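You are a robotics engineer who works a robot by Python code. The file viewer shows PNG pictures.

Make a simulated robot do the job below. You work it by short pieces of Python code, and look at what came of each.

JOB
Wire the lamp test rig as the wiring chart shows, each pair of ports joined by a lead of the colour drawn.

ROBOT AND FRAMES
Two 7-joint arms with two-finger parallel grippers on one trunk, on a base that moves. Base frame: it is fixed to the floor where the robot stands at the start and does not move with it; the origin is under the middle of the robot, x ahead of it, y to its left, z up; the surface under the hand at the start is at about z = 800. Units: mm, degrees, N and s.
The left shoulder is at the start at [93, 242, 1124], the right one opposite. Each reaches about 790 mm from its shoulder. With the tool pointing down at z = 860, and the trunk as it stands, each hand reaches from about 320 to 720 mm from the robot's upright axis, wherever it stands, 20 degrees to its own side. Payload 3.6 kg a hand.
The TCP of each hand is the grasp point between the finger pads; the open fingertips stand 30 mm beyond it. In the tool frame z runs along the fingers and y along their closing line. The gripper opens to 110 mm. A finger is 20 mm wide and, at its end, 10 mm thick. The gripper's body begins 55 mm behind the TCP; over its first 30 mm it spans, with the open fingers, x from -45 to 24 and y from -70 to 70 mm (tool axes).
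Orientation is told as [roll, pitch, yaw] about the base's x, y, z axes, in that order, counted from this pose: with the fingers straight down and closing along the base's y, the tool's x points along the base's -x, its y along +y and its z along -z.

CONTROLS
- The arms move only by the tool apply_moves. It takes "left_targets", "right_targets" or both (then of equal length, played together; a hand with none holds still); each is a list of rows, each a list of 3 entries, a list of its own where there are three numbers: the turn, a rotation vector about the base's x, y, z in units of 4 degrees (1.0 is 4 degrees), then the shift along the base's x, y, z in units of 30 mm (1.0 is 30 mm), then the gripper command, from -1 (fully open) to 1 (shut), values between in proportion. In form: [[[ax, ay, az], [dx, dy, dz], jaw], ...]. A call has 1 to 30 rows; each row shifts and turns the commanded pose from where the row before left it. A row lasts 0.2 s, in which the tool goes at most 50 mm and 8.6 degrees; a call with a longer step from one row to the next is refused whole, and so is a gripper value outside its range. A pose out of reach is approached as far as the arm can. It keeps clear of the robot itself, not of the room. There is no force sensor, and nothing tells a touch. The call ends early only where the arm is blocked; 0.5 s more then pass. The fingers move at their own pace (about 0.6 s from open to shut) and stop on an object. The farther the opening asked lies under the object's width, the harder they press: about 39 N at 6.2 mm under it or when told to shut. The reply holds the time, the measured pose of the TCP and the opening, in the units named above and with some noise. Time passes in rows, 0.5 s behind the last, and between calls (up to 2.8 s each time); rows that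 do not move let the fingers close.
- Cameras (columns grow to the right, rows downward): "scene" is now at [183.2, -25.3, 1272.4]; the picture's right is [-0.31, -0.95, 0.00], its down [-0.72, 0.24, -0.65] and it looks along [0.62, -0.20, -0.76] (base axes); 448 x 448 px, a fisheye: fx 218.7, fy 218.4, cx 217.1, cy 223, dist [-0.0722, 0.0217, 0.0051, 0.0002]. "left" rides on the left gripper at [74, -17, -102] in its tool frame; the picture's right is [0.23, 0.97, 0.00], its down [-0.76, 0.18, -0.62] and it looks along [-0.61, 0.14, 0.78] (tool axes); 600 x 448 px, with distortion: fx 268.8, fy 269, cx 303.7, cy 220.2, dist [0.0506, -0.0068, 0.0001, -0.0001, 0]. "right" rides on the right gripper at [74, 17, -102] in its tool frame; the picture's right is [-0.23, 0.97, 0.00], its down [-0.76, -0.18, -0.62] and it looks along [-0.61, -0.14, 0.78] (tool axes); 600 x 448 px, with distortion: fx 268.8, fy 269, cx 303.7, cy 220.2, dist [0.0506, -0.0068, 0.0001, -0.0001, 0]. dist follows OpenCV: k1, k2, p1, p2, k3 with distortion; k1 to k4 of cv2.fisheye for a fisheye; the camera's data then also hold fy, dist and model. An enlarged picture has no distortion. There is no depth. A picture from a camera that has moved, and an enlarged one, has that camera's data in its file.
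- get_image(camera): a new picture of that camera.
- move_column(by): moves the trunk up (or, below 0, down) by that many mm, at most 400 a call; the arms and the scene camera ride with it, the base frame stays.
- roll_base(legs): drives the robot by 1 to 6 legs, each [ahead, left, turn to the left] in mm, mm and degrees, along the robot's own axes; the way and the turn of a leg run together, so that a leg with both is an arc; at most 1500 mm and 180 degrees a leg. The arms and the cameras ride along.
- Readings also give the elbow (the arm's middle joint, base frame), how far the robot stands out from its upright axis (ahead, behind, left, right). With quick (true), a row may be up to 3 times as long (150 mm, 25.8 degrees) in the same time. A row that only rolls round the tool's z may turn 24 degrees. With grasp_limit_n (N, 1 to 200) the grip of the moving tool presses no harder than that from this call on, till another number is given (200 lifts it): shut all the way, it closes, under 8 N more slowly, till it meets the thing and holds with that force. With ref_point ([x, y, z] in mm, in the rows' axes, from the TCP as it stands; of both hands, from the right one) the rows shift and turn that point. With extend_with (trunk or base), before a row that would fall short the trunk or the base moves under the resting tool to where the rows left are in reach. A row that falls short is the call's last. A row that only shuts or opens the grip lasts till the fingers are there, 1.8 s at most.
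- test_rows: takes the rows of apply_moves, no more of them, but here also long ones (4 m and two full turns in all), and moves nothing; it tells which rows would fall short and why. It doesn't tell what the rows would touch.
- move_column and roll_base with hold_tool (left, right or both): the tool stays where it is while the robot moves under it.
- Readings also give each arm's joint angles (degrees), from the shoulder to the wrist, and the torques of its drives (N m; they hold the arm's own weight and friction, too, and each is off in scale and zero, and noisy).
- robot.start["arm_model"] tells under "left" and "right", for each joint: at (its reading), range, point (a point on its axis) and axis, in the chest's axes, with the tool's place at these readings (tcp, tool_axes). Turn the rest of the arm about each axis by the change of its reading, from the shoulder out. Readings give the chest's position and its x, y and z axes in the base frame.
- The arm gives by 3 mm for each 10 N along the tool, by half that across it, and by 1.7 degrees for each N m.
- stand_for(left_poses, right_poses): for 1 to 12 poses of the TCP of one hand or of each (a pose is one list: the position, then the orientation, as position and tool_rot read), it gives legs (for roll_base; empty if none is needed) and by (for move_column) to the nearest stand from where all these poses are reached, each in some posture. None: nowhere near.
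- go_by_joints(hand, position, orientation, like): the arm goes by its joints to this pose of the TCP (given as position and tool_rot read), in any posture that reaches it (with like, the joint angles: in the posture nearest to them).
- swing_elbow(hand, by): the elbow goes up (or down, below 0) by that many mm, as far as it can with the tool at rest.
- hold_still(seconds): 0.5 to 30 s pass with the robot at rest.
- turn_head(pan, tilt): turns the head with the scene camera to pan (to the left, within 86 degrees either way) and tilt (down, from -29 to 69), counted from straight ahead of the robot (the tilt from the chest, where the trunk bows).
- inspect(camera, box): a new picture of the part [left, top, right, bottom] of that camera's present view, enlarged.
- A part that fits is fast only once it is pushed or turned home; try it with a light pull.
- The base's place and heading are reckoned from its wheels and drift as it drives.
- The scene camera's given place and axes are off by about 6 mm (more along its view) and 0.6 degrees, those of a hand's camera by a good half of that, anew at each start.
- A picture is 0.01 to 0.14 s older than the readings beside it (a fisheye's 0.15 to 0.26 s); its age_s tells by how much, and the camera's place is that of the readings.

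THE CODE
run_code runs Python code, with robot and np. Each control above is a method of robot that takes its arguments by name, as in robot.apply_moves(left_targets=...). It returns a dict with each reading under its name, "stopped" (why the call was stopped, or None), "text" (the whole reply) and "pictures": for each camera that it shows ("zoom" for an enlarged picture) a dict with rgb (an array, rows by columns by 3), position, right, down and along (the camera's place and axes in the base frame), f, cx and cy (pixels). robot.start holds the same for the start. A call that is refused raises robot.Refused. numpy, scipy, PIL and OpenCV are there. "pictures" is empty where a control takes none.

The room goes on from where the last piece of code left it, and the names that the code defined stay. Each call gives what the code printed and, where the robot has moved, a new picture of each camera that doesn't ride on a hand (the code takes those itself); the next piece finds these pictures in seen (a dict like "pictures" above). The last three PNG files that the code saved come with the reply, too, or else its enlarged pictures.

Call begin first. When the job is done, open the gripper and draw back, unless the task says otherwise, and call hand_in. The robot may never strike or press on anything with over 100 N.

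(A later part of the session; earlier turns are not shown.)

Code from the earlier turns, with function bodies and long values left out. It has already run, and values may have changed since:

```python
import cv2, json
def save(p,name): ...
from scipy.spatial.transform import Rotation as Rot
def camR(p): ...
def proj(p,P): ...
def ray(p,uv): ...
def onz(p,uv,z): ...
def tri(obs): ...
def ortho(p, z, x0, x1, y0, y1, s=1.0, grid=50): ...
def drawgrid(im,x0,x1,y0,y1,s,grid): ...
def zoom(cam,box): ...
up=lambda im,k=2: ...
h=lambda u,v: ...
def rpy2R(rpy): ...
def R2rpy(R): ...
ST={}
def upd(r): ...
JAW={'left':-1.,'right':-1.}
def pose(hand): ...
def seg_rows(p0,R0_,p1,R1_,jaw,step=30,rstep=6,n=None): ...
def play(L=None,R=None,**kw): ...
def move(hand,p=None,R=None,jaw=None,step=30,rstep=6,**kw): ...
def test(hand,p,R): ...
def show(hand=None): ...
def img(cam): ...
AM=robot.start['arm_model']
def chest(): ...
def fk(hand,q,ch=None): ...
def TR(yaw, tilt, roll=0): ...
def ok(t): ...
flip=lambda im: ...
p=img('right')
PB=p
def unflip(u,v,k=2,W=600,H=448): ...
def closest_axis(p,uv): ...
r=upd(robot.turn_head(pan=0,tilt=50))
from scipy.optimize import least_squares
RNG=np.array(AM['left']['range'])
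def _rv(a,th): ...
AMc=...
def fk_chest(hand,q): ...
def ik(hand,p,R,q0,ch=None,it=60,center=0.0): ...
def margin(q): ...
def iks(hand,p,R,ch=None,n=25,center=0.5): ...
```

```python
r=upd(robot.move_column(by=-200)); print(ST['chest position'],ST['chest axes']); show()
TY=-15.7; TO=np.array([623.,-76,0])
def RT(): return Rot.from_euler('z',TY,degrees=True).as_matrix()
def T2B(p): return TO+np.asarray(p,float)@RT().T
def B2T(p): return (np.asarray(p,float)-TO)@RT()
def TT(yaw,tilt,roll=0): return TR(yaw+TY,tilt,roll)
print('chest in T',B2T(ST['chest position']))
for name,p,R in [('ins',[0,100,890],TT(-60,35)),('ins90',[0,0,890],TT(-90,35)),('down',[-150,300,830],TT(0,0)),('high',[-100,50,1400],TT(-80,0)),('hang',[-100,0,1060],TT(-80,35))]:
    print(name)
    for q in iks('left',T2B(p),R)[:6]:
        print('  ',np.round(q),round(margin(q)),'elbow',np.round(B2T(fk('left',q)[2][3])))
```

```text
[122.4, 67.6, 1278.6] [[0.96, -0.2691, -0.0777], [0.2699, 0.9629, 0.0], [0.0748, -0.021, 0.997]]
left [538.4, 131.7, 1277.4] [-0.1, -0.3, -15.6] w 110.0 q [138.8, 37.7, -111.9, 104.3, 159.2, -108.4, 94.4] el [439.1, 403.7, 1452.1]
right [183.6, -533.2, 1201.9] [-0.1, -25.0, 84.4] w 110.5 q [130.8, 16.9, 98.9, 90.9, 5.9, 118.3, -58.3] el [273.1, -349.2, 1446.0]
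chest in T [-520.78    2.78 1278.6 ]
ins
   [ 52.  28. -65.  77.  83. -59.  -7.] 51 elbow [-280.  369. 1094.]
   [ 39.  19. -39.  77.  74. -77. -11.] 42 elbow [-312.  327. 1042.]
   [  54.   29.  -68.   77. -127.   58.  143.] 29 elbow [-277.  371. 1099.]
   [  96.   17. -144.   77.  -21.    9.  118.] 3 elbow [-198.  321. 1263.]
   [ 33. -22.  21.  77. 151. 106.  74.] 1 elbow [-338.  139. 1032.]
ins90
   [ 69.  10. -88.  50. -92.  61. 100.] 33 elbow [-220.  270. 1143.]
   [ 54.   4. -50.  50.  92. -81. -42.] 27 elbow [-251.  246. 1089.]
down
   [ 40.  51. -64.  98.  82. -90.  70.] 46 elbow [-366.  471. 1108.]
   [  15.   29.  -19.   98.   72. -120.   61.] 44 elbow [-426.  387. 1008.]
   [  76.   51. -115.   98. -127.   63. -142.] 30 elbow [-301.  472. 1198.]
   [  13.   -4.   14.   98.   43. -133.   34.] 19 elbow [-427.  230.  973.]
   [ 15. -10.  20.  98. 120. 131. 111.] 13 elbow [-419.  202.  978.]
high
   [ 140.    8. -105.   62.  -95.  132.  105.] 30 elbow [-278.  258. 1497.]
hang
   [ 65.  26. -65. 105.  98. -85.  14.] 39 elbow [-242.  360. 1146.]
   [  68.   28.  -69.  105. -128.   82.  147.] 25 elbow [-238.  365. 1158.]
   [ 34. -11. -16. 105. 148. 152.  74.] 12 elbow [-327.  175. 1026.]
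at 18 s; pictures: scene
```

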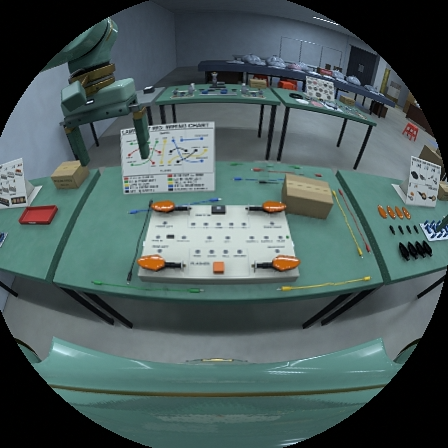

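```python
def goj(hand,p,R,like):
    q,e=ik(hand,p,R,like,center=0.3)
    r=upd(robot.go_by_joints(hand=hand,position=[float(x) for x in p],orientation=[float(x) for x in R2rpy(R)],like=[float(x) for x in q]))
    if r['stopped']: print('STOPPED',r['stopped'])
    return r
for q in iks('right',T2B([-100,-300,1100]),TT(60,30))[:4]: print(np.round(q),round(margin(q)),np.round(B2T(fk('right',q)[2][3])))
QL=[60,28,-65,95,90,-80,10]; QR=[60,28,65,95,-90,80,-10]
goj('left',T2B([-100,150,1100]),TT(-20,10),QL); show('left')
move('left',T2B([-70,80,1020]),TT(-10,0)); show('left')
p=img('left'); save(up(flip(p['rgb'])),'a.png')
```

```text
[  78.   75.  -73.  113. -103.   76.  133.] 31 [-395. -533. 1255.]
[ 51.  69. -40. 113. 119. -90.   2.] 31 [-393. -524. 1205.]
[ 74.  74. -68. 113. 120. -78.  -3.] 31 [-395. -532. 1249.]
[-40. 114.  31. 113. 131. -50. -21.] 26 [-384. -517. 1362.]
left [566.4, 96.2, 1100.6] [0.0, -9.8, -35.6] w 110.0 q [96.0, 40.8, -90.4, 112.9, 115.1, -101.4, 83.9] el [505.1, 403.6, 1284.1]
left [578.3, 18.4, 1018.3] [0.0, -0.3, -25.7] w 110.0 q [89.2, 22.0, -95.5, 89.8, 115.3, -99.2, 88.8] el [521.7, 300.4, 1247.9]
at 22 s; pictures: scene, a.png
```

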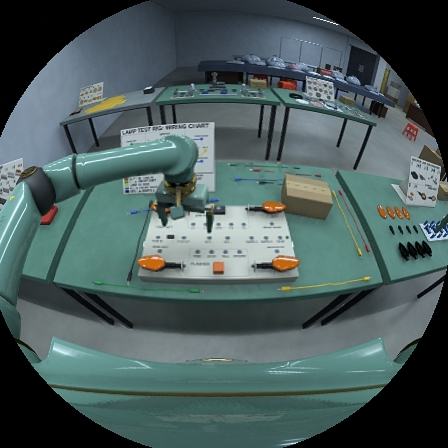

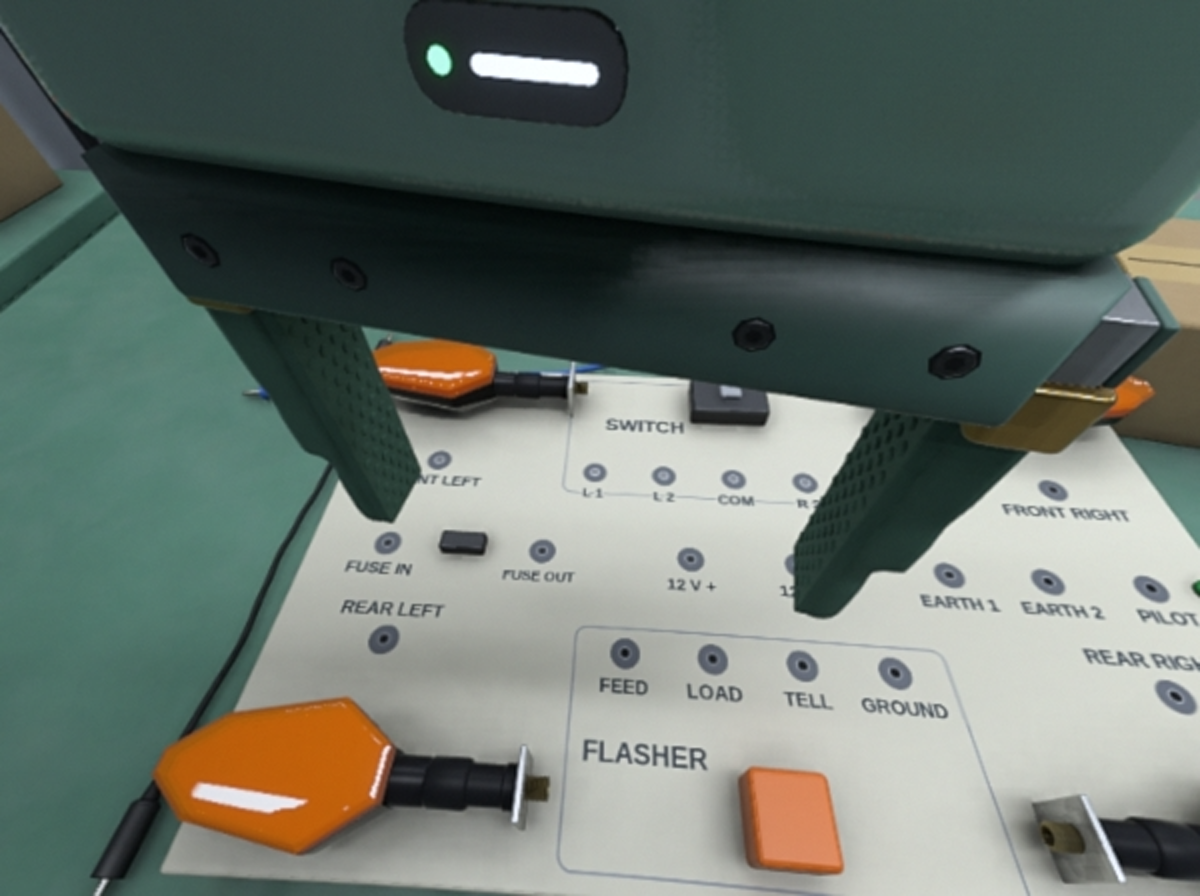

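```python
QR=QL
pz=zoom('left',[215,85,315,160]); save(flip(pz['rgb']),'b.png'); print(pz['rgb'].shape,pz['f'],pz['cx'],pz['cy'])
goj('right',T2B([-130,-330,1150]),TT(80,45),QR); show('right')
p=img('right'); save(up(flip(p['rgb'])),'a.png')
```

```text
(447, 600, 3) 1623.4 531.6 806.8
right [408.9, -358.5, 1150.0] [0.0, -45.0, 64.3] w 110.5 q [39.0, 73.9, -22.2, 104.7, 147.4, -97.2, -26.8] el [69.2, -475.9, 1209.4]
at 30 s; pictures: scene, b.png, a.png
```

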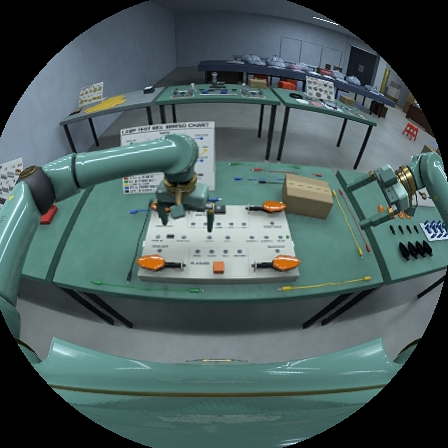

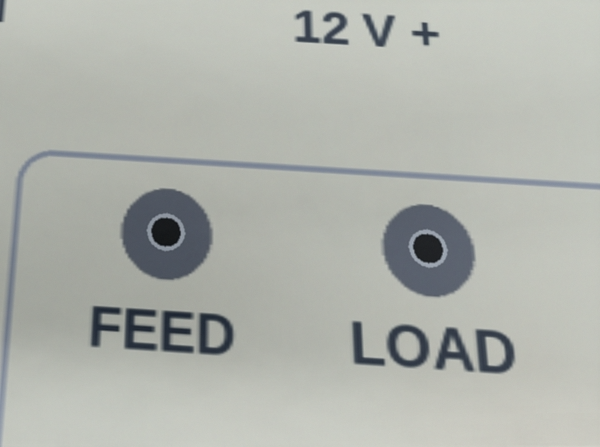

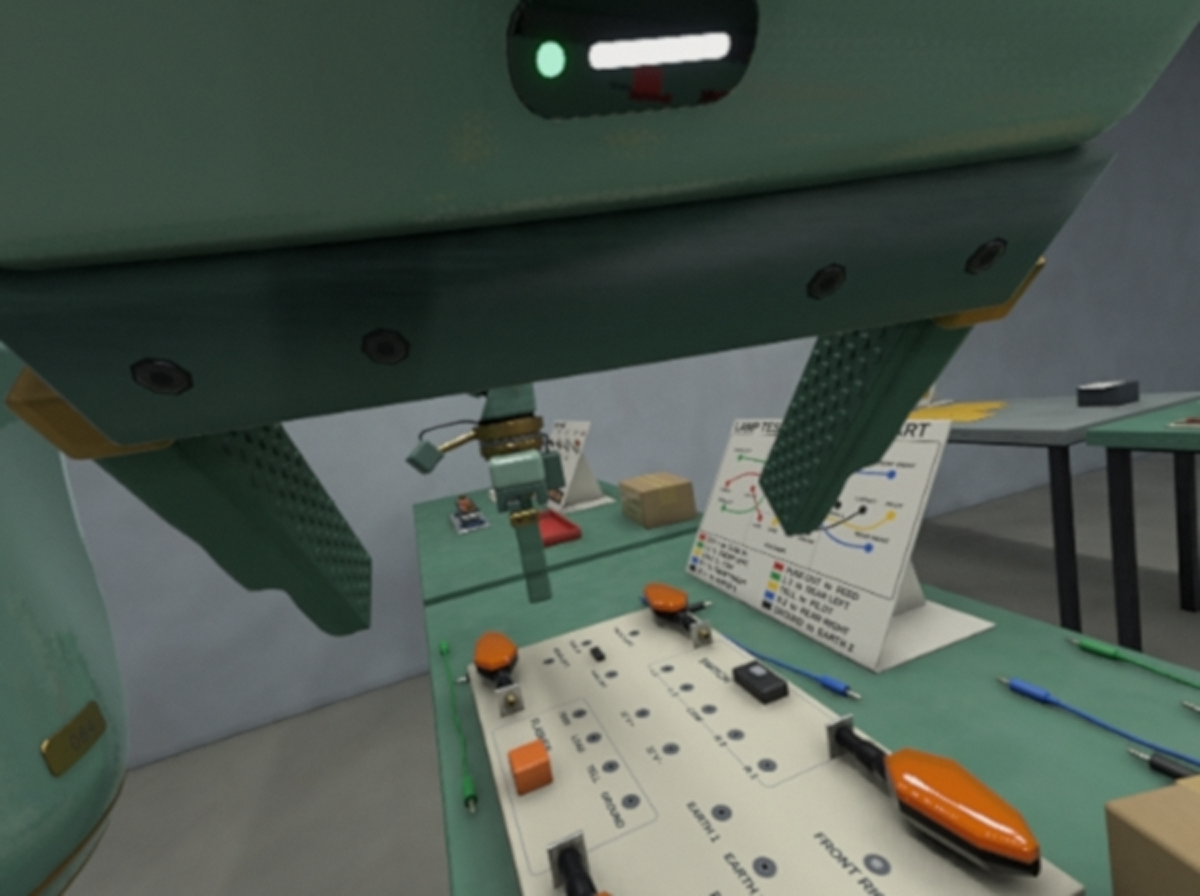

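```python
def look(cam,P,half,maxzoom=None):
    # enlarged picture around the 3D point P, half = half width in mm
    p=img(cam); uv=proj(p,np.array(P,float)); d=np.linalg.norm(np.array(P)-p['position'])
    hw=max(half/d*p['f'],12); H,W=p['rgb'].shape[:2]; hh=hw*H/W
    b=[max(0,uv[0]-hw),max(0,uv[1]-hh),min(W,uv[0]+hw),min(H,uv[1]+hh)]
    return zoom(cam,b)
def plane_view(p,O,ex,ey,xr,yr,s=3,grid=20):
    # picture of plane O+x*ex+y*ey ; x to the right, y downward
    xs=xr[0]+np.arange(int((xr[1]-xr[0])*s))/s; ys=yr[0]+np.arange(int((yr[1]-yr[0])*s))/s
    X,Y=np.meshgrid(xs,ys); P=np.asarray(O)+X[...,None]*ex+Y[...,None]*ey
    uv=np.nan_to_num(proj(p,P),nan=-10).astype(np.float32); im=cv2.remap(p['rgb'],uv[...,0],uv[...,1],cv2.INTER_CUBIC)
    if grid:
        o=im.copy()
        gx=np.arange(np.ceil(xr[0]/grid)*grid,xr[1],grid); gy=np.arange(np.ceil(yr[0]/grid)*grid,yr[1],grid)
        for x in gx: c=int(round((x-xr[0])*s)); cv2.line(o,(c,0),(c,im.shape[0]),(255,255,255),1)
        for y in gy: c=int(round((y-yr[0])*s)); cv2.line(o,(0,c),(im.shape[1],c),(255,255,255),1)
        im=cv2.addWeighted(im,0.75,o,0.25,0)
        for x in gx: cv2.putText(im,'%d'%x,(int((x-xr[0])*s)-10,10),0,0.35,(255,0,255),1)
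        for y in gy: cv2.putText(im,'%d'%y,(0,int((y-yr[0])*s)+4),0,0.35,(255,0,255),1)
    return im
move('right',T2B([-110,-330,1130]),TT(85,65))
p0,Rl=pose('left'); pz=look('right',p0+[0,0,80],220)
a=plane_view(pz,p0,Rl[:,0],Rl[:,2],(-90,130),(-250,50),2.5)
pz=look('scene',p0+[0,0,60],160)
b=plane_view(pz,p0,Rl[:,1],Rl[:,2],(-110,110),(-250,50),2.5)
save(np.hstack([a,b]),'a.png')
```

```text
at 31 s; pictures: scene, a.png
```

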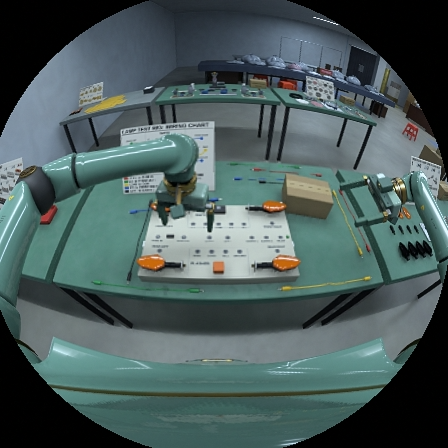

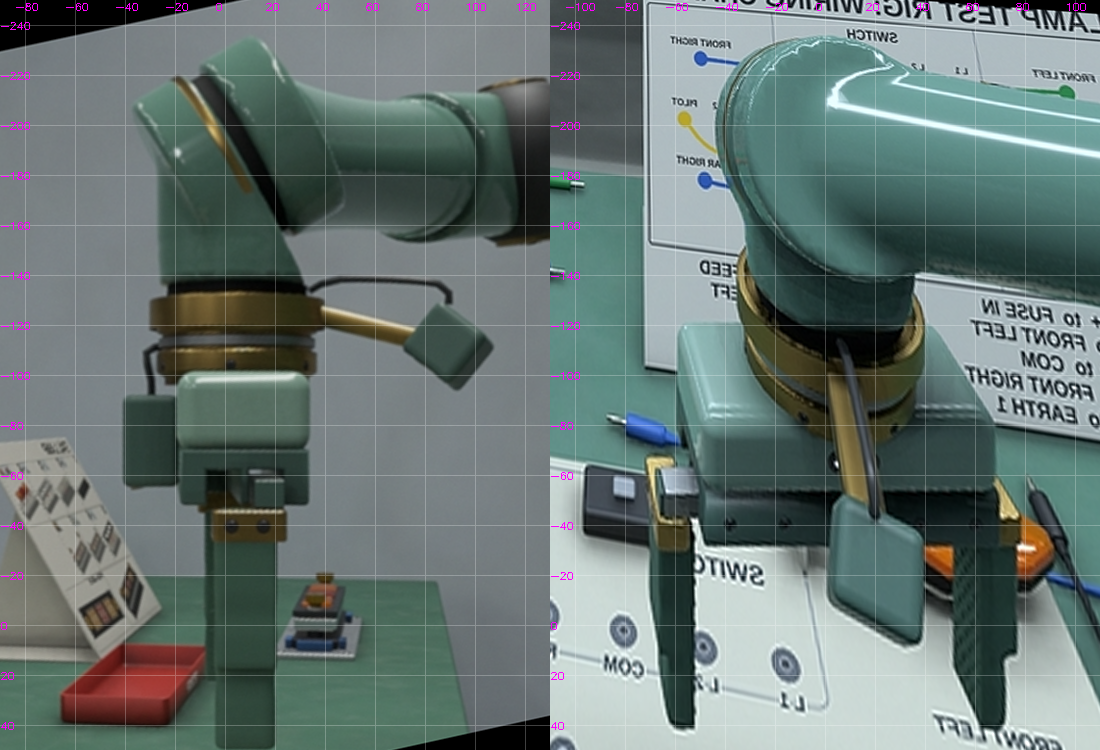

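```python
move('left',T2B([-100,330,1100]),TT(-40,20))
SZ=look('scene',T2B([0,0,848]),300)
def tview(p,z,ur,vr,s=2,grid=50):
    # table frame top view, +u up, +v left
    im=plane_view(p,T2B([0,0,z]),-RT()[:,1],-RT()[:,0],(-vr[1],-vr[0]),(-ur[1],-ur[0]),s,0)
    return drawgrid(im,ur[0],ur[1],vr[0],vr[1],s,grid) if grid else im
save(tview(SZ,848,(-180,180),(-280,280),2),'a.png')
g=cv2.cvtColor(tview(SZ,848,(-180,180),(-280,280),2,0),cv2.COLOR_RGB2GRAY)
n,lab,st,ce=cv2.connectedComponentsWithStats((g<160).astype(np.uint8))
for i in range(1,n):
    if 26<st[i,2]<38 and 26<st[i,3]<38 and st[i,4]>450: print(180-ce[i,1]/2,280-ce[i,0]/2,st[i,2:])
```

```text
62.291836734693874 186.27414965986395 [ 32  30 735]
61.046676096181045 -190.85643564356434 [ 30  29 707]
57.937591776798826 85.01468428781203 [ 29  29 681]
57.861029411764704 41.21764705882353 [ 30  29 680]
57.72647058823529 -2.41102941176473 [ 30  30 680]
57.55716353111433 -46.109985528219966 [ 30  30 691]
57.317002881844374 -89.73991354466858 [ 30  31 694]
0.7727272727272805 201.32363636363635 [ 30  30 550]
0.5839483394833849 111.70756457564576 [ 30  29 542]
0.30683918669132026 27.40757855822551 [ 29  30 541]
0.10583941605838731 -32.24178832116786 [ 30  31 548]
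-0.07636363636362375 -111.53363636363639 [ 31  31 550]
0.11415094339622556 -236.7254716981132 [ 27  29 530]
-0.29703832752613835 -160.97909407665503 [ 31  30 574]
-0.5417422867513721 -210.73684210526318 [ 30  29 551]
-53.596994535519116 186.6448087431694 [ 32  30 732]
-53.87789017341041 63.27745664739885 [ 30  30 692]
-54.01548672566372 19.59808259587021 [ 30  30 678]
-54.16515151515151 -24.028787878787853 [ 29  29 660]
-54.2847533632287 -67.74514200298955 [ 30  30 669]
-54.70938375350141 -190.92577030812328 [ 31  32 714]
at 33 s; pictures: scene, a.png
```

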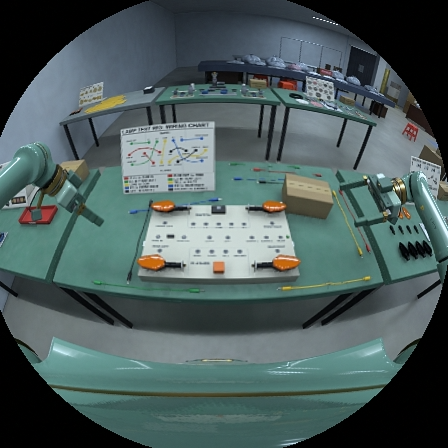

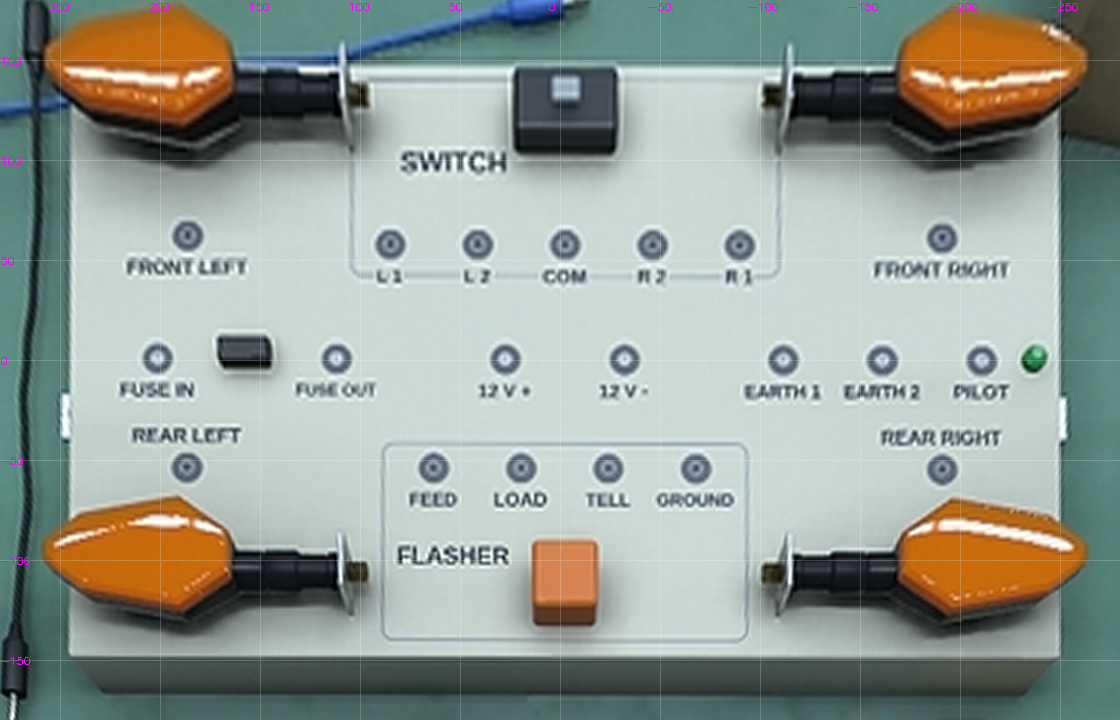

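```python
PORT={'FRONT LEFT':(62,190),'FRONT RIGHT':(62,-190),'L1':(58,88),'L2':(58,44),'COM':(58,0),'R2':(58,-44),'R1':(58,-88),
'FUSE IN':(0,205),'FUSE OUT':(0,115),'12V+':(0,30),'12V-':(0,-30),'EARTH1':(0,-110),'EARTH2':(0,-160),'PILOT':(0,-210),
'REAR LEFT':(-55,190),'FEED':(-55,66),'LOAD':(-55,22),'TELL':(-55,-22),'GROUND':(-55,-66),'REAR RIGHT':(-55,-190)}
ZB=848.
def portB(n): return T2B([PORT[n][0],PORT[n][1],ZB])
from scipy import ndimage as ndi
def find_port(p,P,rad=22,s=4):
    uv=proj(p,P); H,W=p['rgb'].shape[:2]
    if not(np.all(np.isfinite(uv)) and 5<uv[0]<W-5 and 5<uv[1]<H-5): return None
    ex=RT()[:,0];ey=RT()[:,1]
    im=plane_view(p,P,ex,ey,(-rad,rad),(-rad,rad),s,0).astype(np.float32); g=im.mean(2)
    bg=np.percentile(g,80)
    if bg<70: return None
    m=ndi.binary_fill_holes(g<bg*0.76); m=ndi.binary_opening(m,iterations=3)
    lab,n=ndi.label(m); best=None
    for i in range(1,n+1):
        mm=lab==i; A=mm.sum()/s/s
        if not 150<A<215: continue
        yy,xx=np.nonzero(mm)
        if min(xx.min(),yy.min())==0 or max(xx.max(),yy.max())==m.shape[0]-1: continue
        c=np.array([xx.mean(),yy.mean()]); rr=np.hypot(xx-c[0],yy-c[1]).max()/s
        if rr>np.sqrt(A/np.pi)*1.09+0.2: continue
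        d=c/s-rad
        if best is None or np.hypot(*d)<np.hypot(*best): best=d
    if best is None: return None
    return proj(p,P+best[0]*ex+best[1]*ey)
CAL=[]
def grab(cam,zoomed=False):
    upd(robot.hold_still(seconds=0.5))
    p=img(cam); ps=[p]
    if zoomed: ps.append(zoom(cam,[150,20,450,244]))
    out=[]
    for p in ps:
        o={n:find_port(p,portB(n)) for n in PORT}; o={k:v for k,v in o.items() if v is not None}
        CAL.append(dict(cam=cam,p=p,o=o,tcp=pose(cam),q=ST[cam+'_joint angles'],ch=chest())); out.append(len(o))
    return out
for u,v,z,yaw,tilt in [(-70,150,1020,-10,0),(-60,120,960,-30,20),(-20,150,950,-60,30),(0,60,950,-80,35),(0,-40,960,-70,35),(-40,0,960,-40,30),(-60,0,1000,0,10),(-70,60,1080,20,0),(0,120,1080,-90,0),(-30,200,960,-45,30)]:
    move('left',T2B([u,v,z]),TT(yaw,tilt)); print(grab('left',True),ST['left_joint angles'])
move('left',T2B([-100,330,1100]),TT(-40,20))
for u,v,z,yaw,tilt in [(-70,150,1020,-10,0),(-60,120,960,-30,20),(-20,150,950,-60,30),(0,60,950,-80,35),(0,-40,960,-70,35),(-40,0,960,-40,30),(-60,0,1000,0,10),(-70,60,1080,20,0),(0,120,1080,-90,0),(-30,200,960,-45,30)]:
    move('right',T2B([u,-v,z]),TT(-yaw,tilt)); print(grab('right',True),ST['right_joint angles'])
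move('right',T2B([-100,-330,1100]),TT(40,20))
```

```text
[12, 8] [88.4, 33.5, -93.6, 96.1, 115.4, -100.7, 84.0]
[16, 11] [74.2, 36.1, -89.1, 103.1, 81.0, -80.1, 64.2]
[11, 11] [68.4, 41.9, -81.8, 91.4, 93.3, -60.0, 2.6]
[14, 14] [69.1, 25.7, -79.1, 72.8, 108.9, -64.9, -24.9]
[8, 7] [71.7, 12.6, -83.4, 70.0, 93.7, -58.2, -1.2]
[13, 10] [72.9, 20.9, -90.3, 93.6, 69.1, -69.3, 59.4]
[18, 12] [84.1, 10.2, -92.2, 84.7, 101.1, -99.5, 106.4]
[18, 13] [95.1, 19.2, -91.9, 88.9, 124.6, -106.7, 123.4]
[14, 14] [82.0, 19.0, -69.2, 73.3, 118.9, -127.6, 6.0]
[12, 7] [47.6, 44.1, -53.1, 99.9, 81.2, -77.3, 20.0]
[12, 9] [74.2, 32.5, -74.0, 95.9, 113.6, -118.6, 90.1]
[15, 12] [56.1, 33.8, -65.5, 103.0, 78.7, -96.2, 60.0]
[10, 10] [52.6, 37.7, -57.7, 90.9, 89.2, -76.3, 2.4]
[5, 4] [57.1, 22.5, -58.1, 73.7, 99.0, -79.5, -21.5]
[7, 6] [59.4, 10.6, -62.4, 71.1, 84.1, -73.0, -2.2]
[12, 9] [55.1, 18.0, -66.0, 93.7, 65.7, -86.2, 50.0]
[18, 14] [65.6, 7.6, -68.0, 85.5, 92.7, -124.2, 110.2]
[17, 13] [79.5, 17.9, -70.4, 89.4, 123.2, -131.0, 134.8]
[15, 14] [74.4, 17.0, -56.4, 74.8, 117.5, -140.9, 12.0]
[9, 8] [35.0, 34.2, -31.9, 99.8, 78.9, -93.1, 16.6]
at 86 s; pictures: scene, 145_zoom.png, 149_zoom.png, 153_zoom.png
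```

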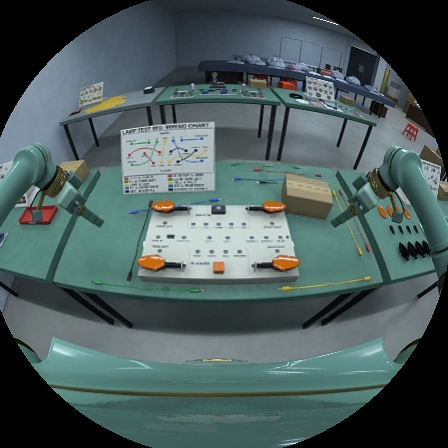

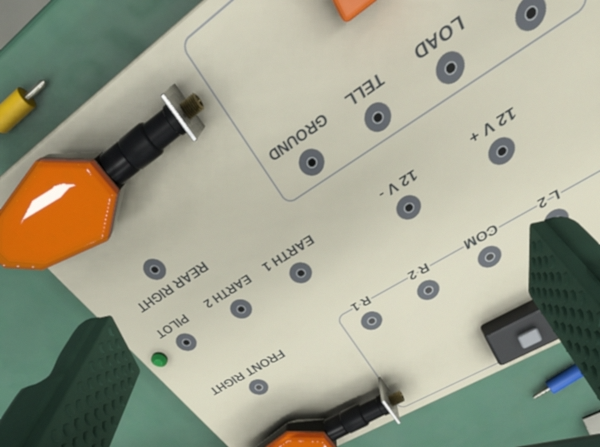

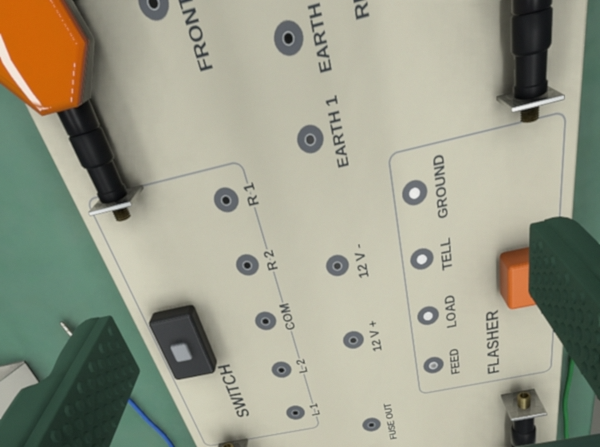

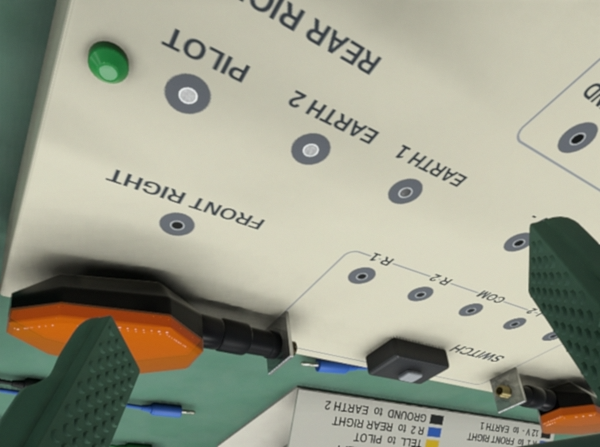

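```python
def corr(p,c):
    q=dict(p); R=camR(p); U,_,Vt=np.linalg.svd(R); R=U@Vt
    q['position']=np.array(p['position'])+R@c[3:6]; R2=R@Rot.from_rotvec(np.radians(c[:3])).as_matrix()
    q['right'],q['down'],q['along']=R2.T; return q
names=list(PORT)
def board(x):
    Rz=Rot.from_euler('z',x[3],degrees=True).as_matrix()
    return {n:np.array(x[:3])+Rz@np.array([PORT[n][0]+x[4+2*i],PORT[n][1]+x[5+2*i],0]) for i,n in enumerate(names)}
def res(x):
    B=board(x[12:]); out=[]
    for c in CAL:
        p=corr(c['p'],x[:6] if c['cam']=='left' else x[6:12]); P=np.array([B[n] for n in c['o']]); uv=np.array(list(c['o'].values()))
        out.append(((proj(p,P)-uv)*np.linalg.norm(P-p['position'],axis=1)[:,None]/p['f']).ravel())
    out.append(x[16:]*0.5)
    return np.concatenate(out)
x0=np.r_[np.zeros(12),623,-76,848,-15.7,np.zeros(40)]
s=least_squares(res,x0,loss='soft_l1',f_scale=1.0); x=s.x
print(x[:6],x[6:12],x[12:16],'rms',np.sqrt(np.mean(s.fun**2))); print(x[16:].reshape(-1,2).T)
B=board(x[12:])
NOM={'left':np.array([74,-17,-102.]),'right':np.array([74,17,-102.])}
for c in CAL:
    p=corr(c['p'],x[:6] if c['cam']=='left' else x[6:12]); P=np.array([B[n] for n in c['o']]); uv=np.array(list(c['o'].values()))
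    f=lambda d:((proj(corr(p,d),P)-uv)*np.linalg.norm(P-p['position'],axis=1)[:,None]/p['f']).ravel()
    s2=least_squares(f,np.zeros(6)); t,R=c['tcp']
    print(c['cam'][0],len(P),'dRot',s2.x[:3],'dPos',camR(p)@s2.x[3:],'rms %.2f'%np.sqrt(np.mean(s2.fun**2)),'cam-reading',c['p']['position']-(t+R@NOM[c['cam']]))
tiny=np.zeros((8,8,3),np.uint8); save(tiny,'a.png')
```

```text
[ 0.07  0.29 -0.1  -1.09 -1.54 -2.65] [-0.16 -0.26  0.13 -1.54  0.98  2.2 ] [623.77 -80.   842.28 -15.93] rms 0.7344168335602285
[[ 0.63  0.47  0.16  0.08  0.28  0.4   0.37 -0.38  0.08  0.04  0.   -0.14 -0.14 -0.11 -0.14 -0.23 -0.33 -0.35 -0.42 -0.24]
 [ 1.03 -0.93  0.66  0.46  0.05 -0.31 -0.55  1.24  0.56  0.26 -0.03 -0.54 -0.72 -1.13  1.18  0.17  0.05 -0.05 -0.31 -0.96]]
l 12 dRot [ 0.18 -0.02  0.02] dPos [2.21 0.66 0.37] rms 0.14 cam-reading [-0.48 -1.01  0.31]
l 8 dRot [0.31 0.12 0.08] dPos [ 2.41 -0.5   0.49] rms 0.13 cam-reading [-0.48 -1.01  0.31]
l 16 dRot [ 0.14 -0.04 -0.14] dPos [ 0.6  -0.25 -0.92] rms 0.12 cam-reading [-0.25 -0.21  0.94]
l 11 dRot [ 0.21 -0.04 -0.15] dPos [ 0.64 -0.44 -0.94] rms 0.12 cam-reading [-0.25 -0.21  0.94]
l 11 dRot [-0.02  0.06  0.04] dPos [-0.45  0.62  1.33] rms 0.13 cam-reading [ 1.8  -0.34 -0.83]
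l 11 dRot [ 0.09 -0.1  -0.09] dPos [0.35 0.67 1.24] rms 0.06 cam-reading [ 1.8  -0.34 -0.83]
l 14 dRot [0.1  0.08 0.04] dPos [ 0.29 -0.51  1.3 ] rms 0.07 cam-reading [-0.02 -1.36 -1.12]
l 14 dRot [0.22 0.01 0.  ] dPos [ 0.58 -0.63  1.48] rms 0.07 cam-reading [-0.02 -1.36 -1.12]
l 8 dRot [0.11 0.04 0.09] dPos [-0.18  0.2   0.29] rms 0.05 cam-reading [-0.72 -0.91 -0.21]
l 7 dRot [0.21 0.01 0.07] dPos [-0.11  0.07  0.47] rms 0.07 cam-reading [-0.72 -0.91 -0.21]
l 13 dRot [ 0.03 -0.03 -0.06] dPos [ 0.08 -0.14 -0.24] rms 0.12 cam-reading [-0.6   0.38  0.37]
l 10 dRot [ 0.15  0.01 -0.06] dPos [-0.12 -0.26  0.2 ] rms 0.08 cam-reading [-0.6   0.38  0.37]
l 18 dRot [ 0.04 -0.13 -0.03] dPos [0.23 0.28 0.73] rms 0.16 cam-reading [ 1.17 -1.74 -0.76]
l 12 dRot [ 0.06 -0.07 -0.01] dPos [ 0.12 -0.23  0.45] rms 0.11 cam-reading [ 1.17 -1.74 -0.76]
l 18 dRot [ 0.12  0.02 -0.05] dPos [-0.54  0.45  0.91] rms 0.14 cam-reading [1.42 0.13 1.08]
l 13 dRot [ 0.17  0.04 -0.05] dPos [-0.25  0.08  0.56] rms 0.14 cam-reading [1.42 0.13 1.08]
l 14 dRot [ 0.1  -0.15 -0.1 ] dPos [ 0.77 -0.88  1.98] rms 0.10 cam-reading [-0.69 -0.9  -2.07]
l 14 dRot [ 0.18 -0.24 -0.1 ] dPos [ 1.07 -1.08  1.81] rms 0.11 cam-reading [-0.69 -0.9  -2.07]
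l 12 dRot [ 0.14 -0.11 -0.06] dPos [ 1.24  0.08 -0.06] rms 0.15 cam-reading [-0.33 -0.21 -0.63]
l 7 dRot [ 0.18 -0.05 -0.04] dPos [ 0.87 -0.24 -0.11] rms 0.11 cam-reading [-0.33 -0.21 -0.63]
r 12 dRot [-0.08  0.05  0.1 ] dPos [-1.22  0.69 -1.1 ] rms 0.09 cam-reading [ 2.36 -1.46 -0.27]
r 9 dRot [0.03 0.05 0.08] dPos [-1.04  0.43 -1.02] rms 0.07 cam-reading [ 2.36 -1.46 -0.27]
r 15 dRot [-0.17 -0.02  0.1 ] dPos [ 0.16 -0.93 -1.09] rms 0.13 cam-reading [-1.11 -0.41  0.64]
r 12 dRot [-0.06 -0.02  0.1 ] dPos [ 0.31 -1.02 -0.94] rms 0.09 cam-reading [-1.11 -0.41  0.64]
r 10 dRot [-0.03 -0.12 -0.06] dPos [-0.14  0.68 -0.19] rms 0.08 cam-reading [-0.78 -3.26 -0.86]
r 10 dRot [ 0.05 -0.06  0.  ] dPos [ 0.28  0.38 -0.36] rms 0.09 cam-reading [-0.78 -3.26 -0.86]
r 5 dRot [-0.08  0.16  0.17] dPos [0.1  0.01 0.89] rms 0.05 cam-reading [ 0.7  -1.83 -1.78]
r 4 dRot [0.04 0.13 0.14] dPos [0.29 0.17 1.01] rms 0.05 cam-reading [ 0.7  -1.83 -1.78]
r 7 dRot [-0.03 -0.04  0.07] dPos [-0.39 -0.8  -0.64] rms 0.16 cam-reading [ 0.61 -0.47  0.6 ]
r 6 dRot [-0.01 -0.03  0.08] dPos [-0.07 -0.61 -1.09] rms 0.17 cam-reading [ 0.61 -0.47  0.6 ]
r 12 dRot [-0.02 -0.03  0.01] dPos [-1.12  0.7   0.54] rms 0.14 cam-reading [ 1.17 -1.67 -1.46]
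r 9 dRot [-0.01 -0.04 -0.03] dPos [-1.06  0.76  0.2 ] rms 0.13 cam-reading [ 1.17 -1.67 -1.46]
r 18 dRot [-0.13  0.03  0.03] dPos [ 0.16  0.   -0.29] rms 0.17 cam-reading [ 0.56 -0.23 -0.41]
r 14 dRot [-0.02  0.03  0.05] dPos [ 0.29 -0.3  -0.22] rms 0.12 cam-reading [ 0.56 -0.23 -0.41]
r 17 dRot [-0.08  0.07  0.03] dPos [-0.6   0.35 -0.42] rms 0.12 cam-reading [ 0.4  -0.46  0.7 ]
r 13 dRot [0.07 0.13 0.04] dPos [-0.75 -0.5  -0.09] rms 0.07 cam-reading [ 0.4  -0.46  0.7 ]
r 15 dRot [ 0.   -0.06 -0.04] dPos [0.22 0.48 1.13] rms 0.10 cam-reading [-0.84 -0.38 -1.15]
r 14 dRot [ 0.07 -0.12 -0.04] dPos [0.17 0.67 1.04] rms 0.10 cam-reading [-0.84 -0.38 -1.15]
r 9 dRot [-0.18  0.01  0.02] dPos [-0.58 -0.32  0.02] rms 0.05 cam-reading [-0.58 -1.7  -0.61]
r 8 dRot [-0.08 -0.04  0.  ] dPos [-0.54 -0.26  0.25] rms 0.05 cam-reading [-0.58 -1.7  -0.61]
at 86 s; pictures: a.png
```

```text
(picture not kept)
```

```python
def Pn(n,xb):
    return np.array(xb[:3])+Rot.from_euler('z',xb[3],degrees=True).as_matrix()@np.array([PORT[n][0],PORT[n][1],0.])
def res2(x):
    xb=x[12:16]; out=[]
    Rz=Rot.from_euler('z',xb[3],degrees=True).as_matrix()
    for i,c in enumerate(CAL):
        d=x[22+6*(i//2):28+6*(i//2)]; k=0 if c['cam']=='left' else 1
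        p=corr(c['p'],x[6*k:6*k+6]+d)
        if i%2==0: p['cx']=p['cx']+x[16+2*k]; p['cy']=p['cy']+x[17+2*k]
        P=np.array([[PORT[n][0]*(1+x[20]),PORT[n][1]*(1+x[20]),0] for n in c['o']])@Rz.T+xb[:3]; uv=np.array(list(c['o'].values()))
        out.append(((proj(p,P)-uv)*np.linalg.norm(P-p['position'],axis=1)[:,None]/p['f']).ravel()/0.12)
        if i%2==0: out.append(d/np.array([.08,.08,.08,.7,.7,.7]))
    out.append([x[20]/0.002,x[21]])
    return np.concatenate(out)
x0=np.r_[x[:16],np.zeros(6),np.zeros(6*20)]
s=least_squares(res2,x0,loss='soft_l1',f_scale=2.0); X2=s.x
print(X2[:6],X2[6:12],X2[12:16],X2[16:20],'scale',X2[20]*1000,'rms',np.sqrt(np.mean(s.fun**2)))
print(X2[22:].reshape(-1,6).std(0))
sd=np.sqrt(np.diag(np.linalg.inv(s.jac.T@s.jac)))[:21]; print(sd)
# residual per port
from collections import defaultdict
acc=defaultdict(list)
for i,c in enumerate(CAL):
    if i%2==0: continue
    k=0 if c['cam']=='left' else 1; p=corr(c['p'],X2[6*k:6*k+6]+X2[22+6*(i//2):28+6*(i//2)])
    for n,uv in c['o'].items(): acc[n].append((onz(p,uv,X2[14])-Pn(n,X2[12:16]))@RT())
for n in acc: print(n,len(acc[n]),np.mean(acc[n],0)[:2],np.std(acc[n],0)[:2])
```

```text
[ 0.22  0.22 -0.14 -1.05 -0.45 -1.92] [-0.12 -0.25  0.16 -1.35  1.46  2.85] [623.7  -79.93 843.39 -15.93] [-0.17 -0.32 -0.18 -0.3 ] scale 0.9031580057329957 rms 0.5091734905759093
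[0.05 0.05 0.04 0.39 0.61 0.66]
[0.03 0.06 0.05 0.42 0.71 0.54 0.03 0.06 0.05 0.42 0.71 0.56 0.31 0.31 0.8  0.07 0.01 0.01 0.01 0.01 0.  ]
FRONT LEFT 7 [0.07 0.18] [0.03 0.04]
L1 12 [0.03 0.13] [0.02 0.03]
L2 15 [ 0.04 -0.01] [0.03 0.04]
FUSE IN 5 [-0.04  0.2 ] [0.02 0.02]
FUSE OUT 11 [-0.02  0.04] [0.03 0.02]
REAR LEFT 4 [-0.07  0.21] [0.03 0.02]
FEED 10 [-0.03  0.03] [0.02 0.02]
LOAD 10 [-0.02 -0.  ] [0.03 0.02]
COM 16 [ 0.04 -0.04] [0.02 0.03]
R2 17 [ 0.04 -0.07] [0.02 0.03]
12V+ 12 [-0.02  0.  ] [0.03 0.02]
FRONT RIGHT 8 [ 0.12 -0.19] [0.04 0.06]
R1 12 [ 0.05 -0.12] [0.01 0.02]
12V- 13 [-0.01 -0.05] [0.02 0.02]
EARTH1 12 [-0.01 -0.13] [0.02 0.02]
EARTH2 9 [-0.   -0.06] [0.01 0.03]
PILOT 5 [-0.01 -0.2 ] [0.02 0.03]
TELL 12 [-0.04  0.08] [0.03 0.03]
GROUND 11 [-0.02 -0.08] [0.02 0.03]
REAR RIGHT 5 [-0.03 -0.18] [0.02 0.03]
at 86 s; pictures: none, as the robot has not moved
```

```python
TO=np.array([X2[12],X2[13],0]); TY=X2[15]; ZB=843.6
CC={'left':X2[:6].copy(),'right':X2[6:12].copy(),'scene':np.zeros(6)}
def rawimg(cam): return robot.get_image(camera=cam)['pictures'][cam]
def img(cam):
    p=corr(rawimg(cam),CC[cam]); p['cam']=cam
    if cam!='scene': p['cx']-=0.17; p['cy']-=0.31
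    return p
def zoom(cam,box):
    p=corr(robot.inspect(camera=cam,box=[int(round(b)) for b in box])['pictures']['zoom'],CC[cam]); p['cam']=cam; return p
def ports_in(p,skip=()):
    o={n:find_port(p,portB(n)) for n in PORT if n not in skip}; return {k:v for k,v in o.items() if v is not None}
def pnp(ps,os_,sig=(.08,.8)):
    def f(d):
        out=[d/np.array([sig[0]]*3+[sig[1]]*3)]
        for p,o in zip(ps,os_):
            if not o: continue
            P=np.array([portB(n) for n in o]); uv=np.array(list(o.values()))
            out.append(((proj(corr(p,d),P)-uv)*np.linalg.norm(P-p['position'],axis=1)[:,None]/p['f']).ravel()/0.1)
        return np.concatenate(out)
    s=least_squares(f,np.zeros(6),loss='soft_l1',f_scale=2); return s.x,np.sqrt(np.mean(s.fun[6:]**2))*0.1 if len(s.fun)>6 else 0
ps=[look('scene',T2B([0,v,ZB]),130) for v in (-130,0,130)]; os_=[ports_in(p) for p in ps]
d,e=pnp(ps,os_,(0.6,6)); print(d,e,[len(o) for o in os_],ps[0]['position']); CC['scene']=d
def jaw_for(w): return float(np.clip(1-2*w/110,-1,1))
def grip(hand,j,n=1,**kw):
    JAW[hand]=j; return play(**{hand[0].upper():[[[0,0,0],[0,0,0],float(j)]]*n},**kw)
ims=[]; FT={}
for hd in ('left','right'):
    grip(hd,1.0,3); t,R=pose(hd); print(ST[hd+'_width'])
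    pz=look(hd,t+R@[0,0,25],35); FT[hd]=(pz,t,R); im=pz['rgb'].copy()
    for P in ([10,0,30],[-10,0,30],[10,0,0],[10,10,30],[10,-10,30]):
        uv=proj(pz,t+R@P); cv2.circle(im,tuple(np.round(uv).astype(int)),2,(255,0,255),-1)
    ims.append(cv2.resize(im,(600,448)))
save(np.hstack(ims),'a.png')
```

```text
[ 0.32  0.15  0.06 -0.76  4.91 -0.96] 0.06836184352766173 [10, 13, 9] [ 217.6   40.6 1424.3]
0.2
0.2
at 89 s; pictures: scene, a.png
```

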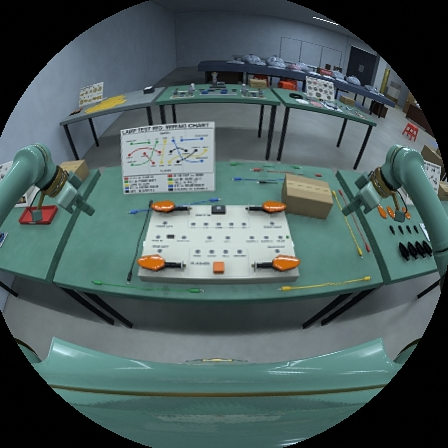

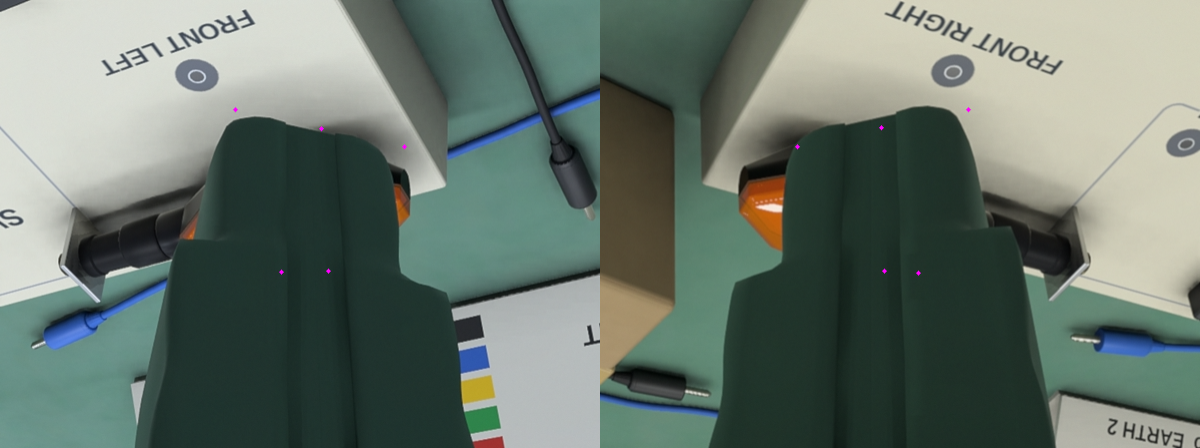

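```python
TC={}
for hd in ('left','right'):
    cs=[c for c in CAL[::2] if c['cam']==hd]
    Rm=Rot.from_matrix([c['tcp'][1].T@camR(c['p']) for c in cs]).mean().as_matrix()
    pm=np.mean([c['tcp'][1].T@(c['p']['position']-c['tcp'][0]) for c in cs],0); print(pm,Rm.T.round(4).tolist())
    q=corr(dict(position=NOM[hd],right=Rm[:,0],down=Rm[:,1],along=Rm[:,2]),CC[hd]); TC[hd]=(q['position'],camR(q))
def intool(p):
    q=dict(p); c,R=TC[p['cam']]; q['position']=c; q['right'],q['down'],q['along']=R.T; return q
def tool_from_cam(p):
    c,Rc=TC[p['cam']]; R=camR(p)@Rc.T; return p['position']-R@c,R
for hd,uv in (('left',(311,128)),('right',(272,118))):
    pz=intool(FT[hd][0]); uv=np.array(uv)*[pz['rgb'].shape[1]/600,pz['rgb'].shape[0]/448]; d=ray(pz,uv); print(hd,pz['position']+d*(30-pz['position'][2])/d[2])
def mosaic(ps,z,ur,vr,s=1,grid=50):
    acc=None
    for p in ps:
        im=tview(p,z,ur,vr,s,0); m=cv2.erode((im.max(2)>0).astype(np.uint8),np.ones((5,5),np.uint8))>0
        if acc is None: acc=im
        else: acc[m]=im[m]
    return drawgrid(acc,ur[0],ur[1],vr[0],vr[1],s,grid) if grid else acc
def table_map(z=807.5,s=1):
    ps=[img('scene')]+[look('scene',T2B([u,v,z]),230) for u in (350,-50) for v in (300,-450,-80)]
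    return mosaic(ps,z,(-240,560),(-650,520),s)
save(table_map(),'a.png')
```

```text
[  73.51  -17.29 -101.58] [[0.2269, 0.9739, 0.0002], [-0.7616, 0.1775, -0.6233], [-0.6071, 0.1413, 0.782]]
[  74.44   16.2  -101.9 ] [[-0.227, 0.9739, -0.0006], [-0.7618, -0.1779, -0.623], [-0.6068, -0.141, 0.7822]]
left [10.45  0.35 30.  ]
right [10.34  0.72 30.  ]
at 89 s; pictures: a.png
```

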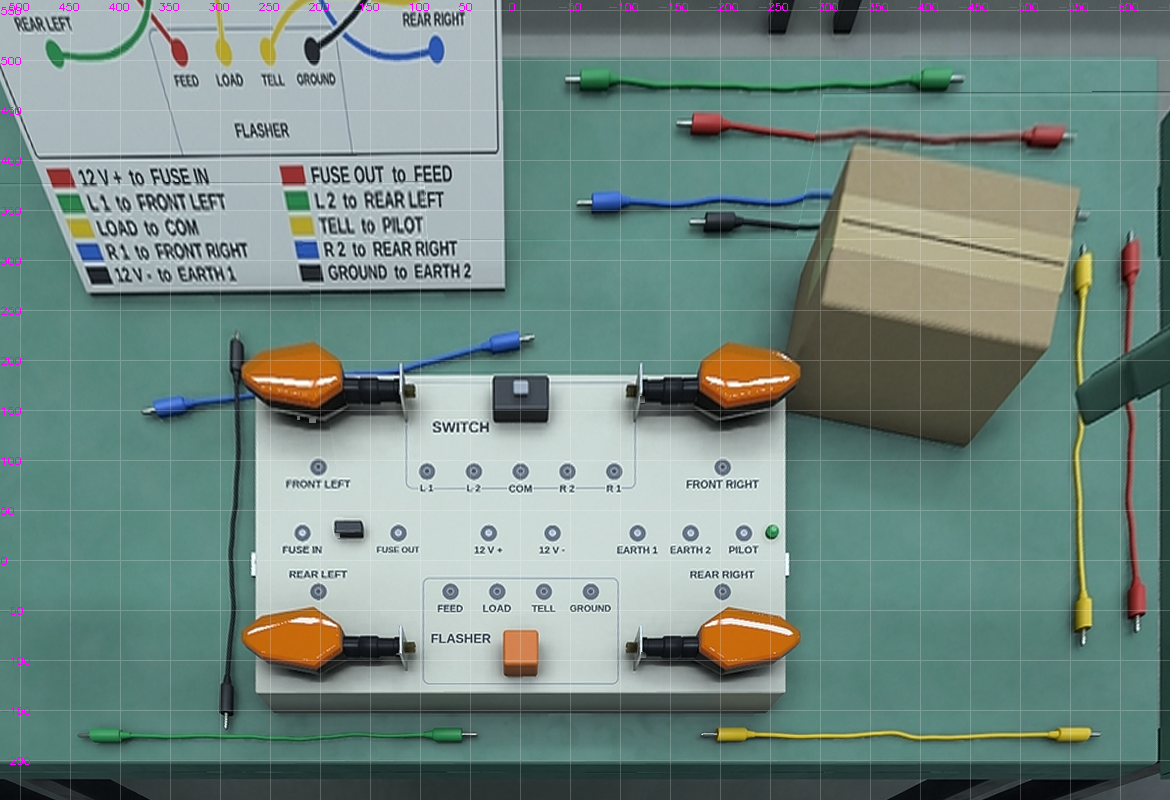

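```python
move('left',T2B([-174,414,950]),TT(-90,10),jaw=jaw_for(50)); upd(robot.hold_still(seconds=0.5)); show('left')
pa=look('left',T2B([-174,414,807.5]),45)
move('left',T2B([-174,464,900]),TT(-90,10)); upd(robot.hold_still(seconds=0.5))
pb=look('left',T2B([-174,414,807.5]),45)
save(np.hstack([cv2.resize(pa['rgb'],(600,448)),cv2.resize(pb['rgb'],(600,448))]),'a.png'); print(pa['rgb'].shape,pb['rgb'].shape)
save(np.vstack([tview(p,807.5,(-195,-155),(360,460),8,10) for p in (pa,pb)]),'b.png')
```

```text
left [569.1, 365.1, 950.7] [0.0, -10.3, -105.6] w 50.1 q [35.3, 76.3, -47.6, 105.6, 109.3, -87.8, -40.5] el [349.7, 564.4, 1205.8]
(447, 600, 3) (447, 600, 3)
at 94 s; pictures: scene, a.png, b.png
```

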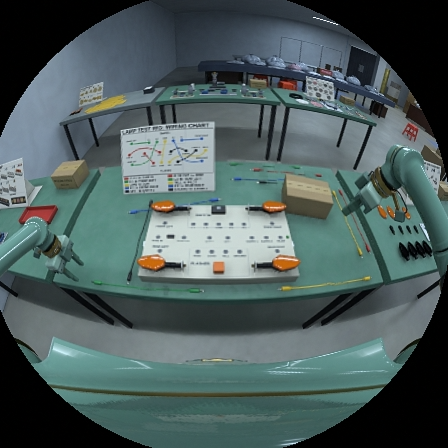

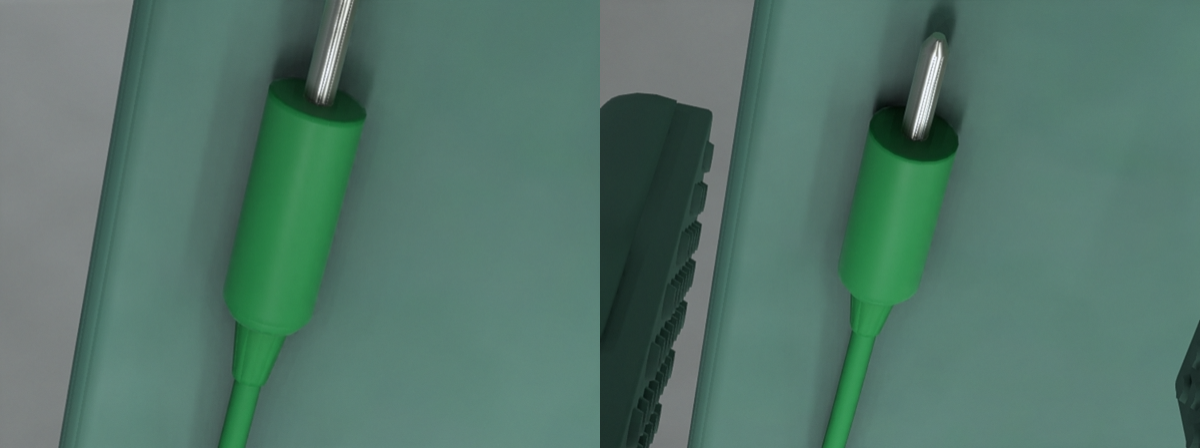

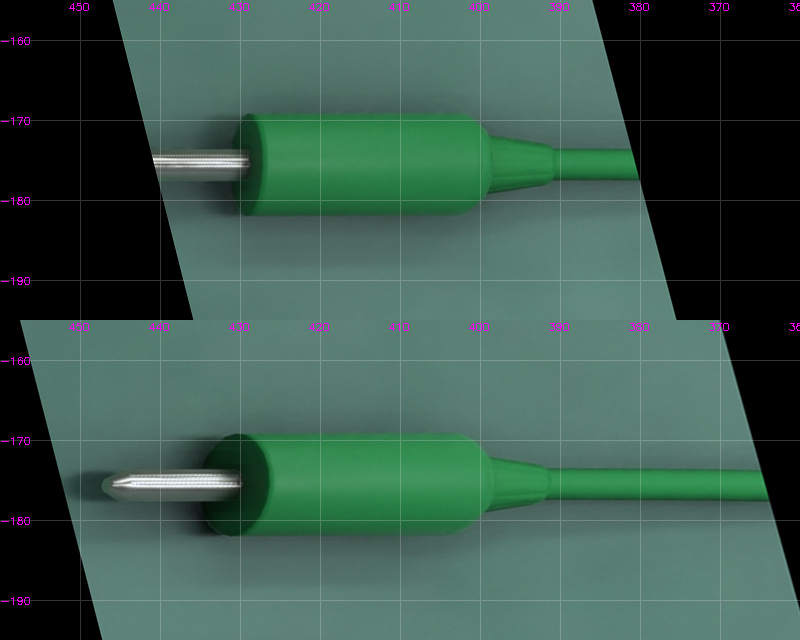

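```python
move('left',T2B([-175.5,414,870]),TT(-90,0),jaw=jaw_for(36))
move('left',T2B([-175.5,414,834]),TT(-90,0),step=12); show('left')
grip('left',1.0,2); show('left')
move('left',T2B([-170,400,900]),TT(-90,0),step=20); show('left')
t,R=pose('left')
pa=look('left',t+R@[0,0,27],50); pb=look('scene',T2B([-170,300,850]),200)
save(np.hstack([cv2.resize(pa['rgb'],(600,448)),cv2.resize(pb['rgb'],(448,448))]),'a.png')
```

```text
left [566.4, 366.3, 835.6] [0.1, 0.1, -106.1] w 36.1 q [29.6, 64.1, -53.5, 96.2, 85.4, -81.6, -38.5] el [358.1, 533.0, 1138.5]
left [566.1, 366.3, 836.0] [0.1, 0.1, -106.1] w 10.8 q [29.6, 64.2, -53.5, 96.3, 85.5, -81.6, -38.5] el [358.4, 531.4, 1143.1]
left [570.2, 350.4, 899.0] [0.1, 0.1, -106.1] w 10.8 q [35.1, 67.9, -52.6, 105.0, 93.1, -91.5, -30.3] el [366.9, 543.7, 1167.0]
at 98 s; pictures: scene, a.png
```

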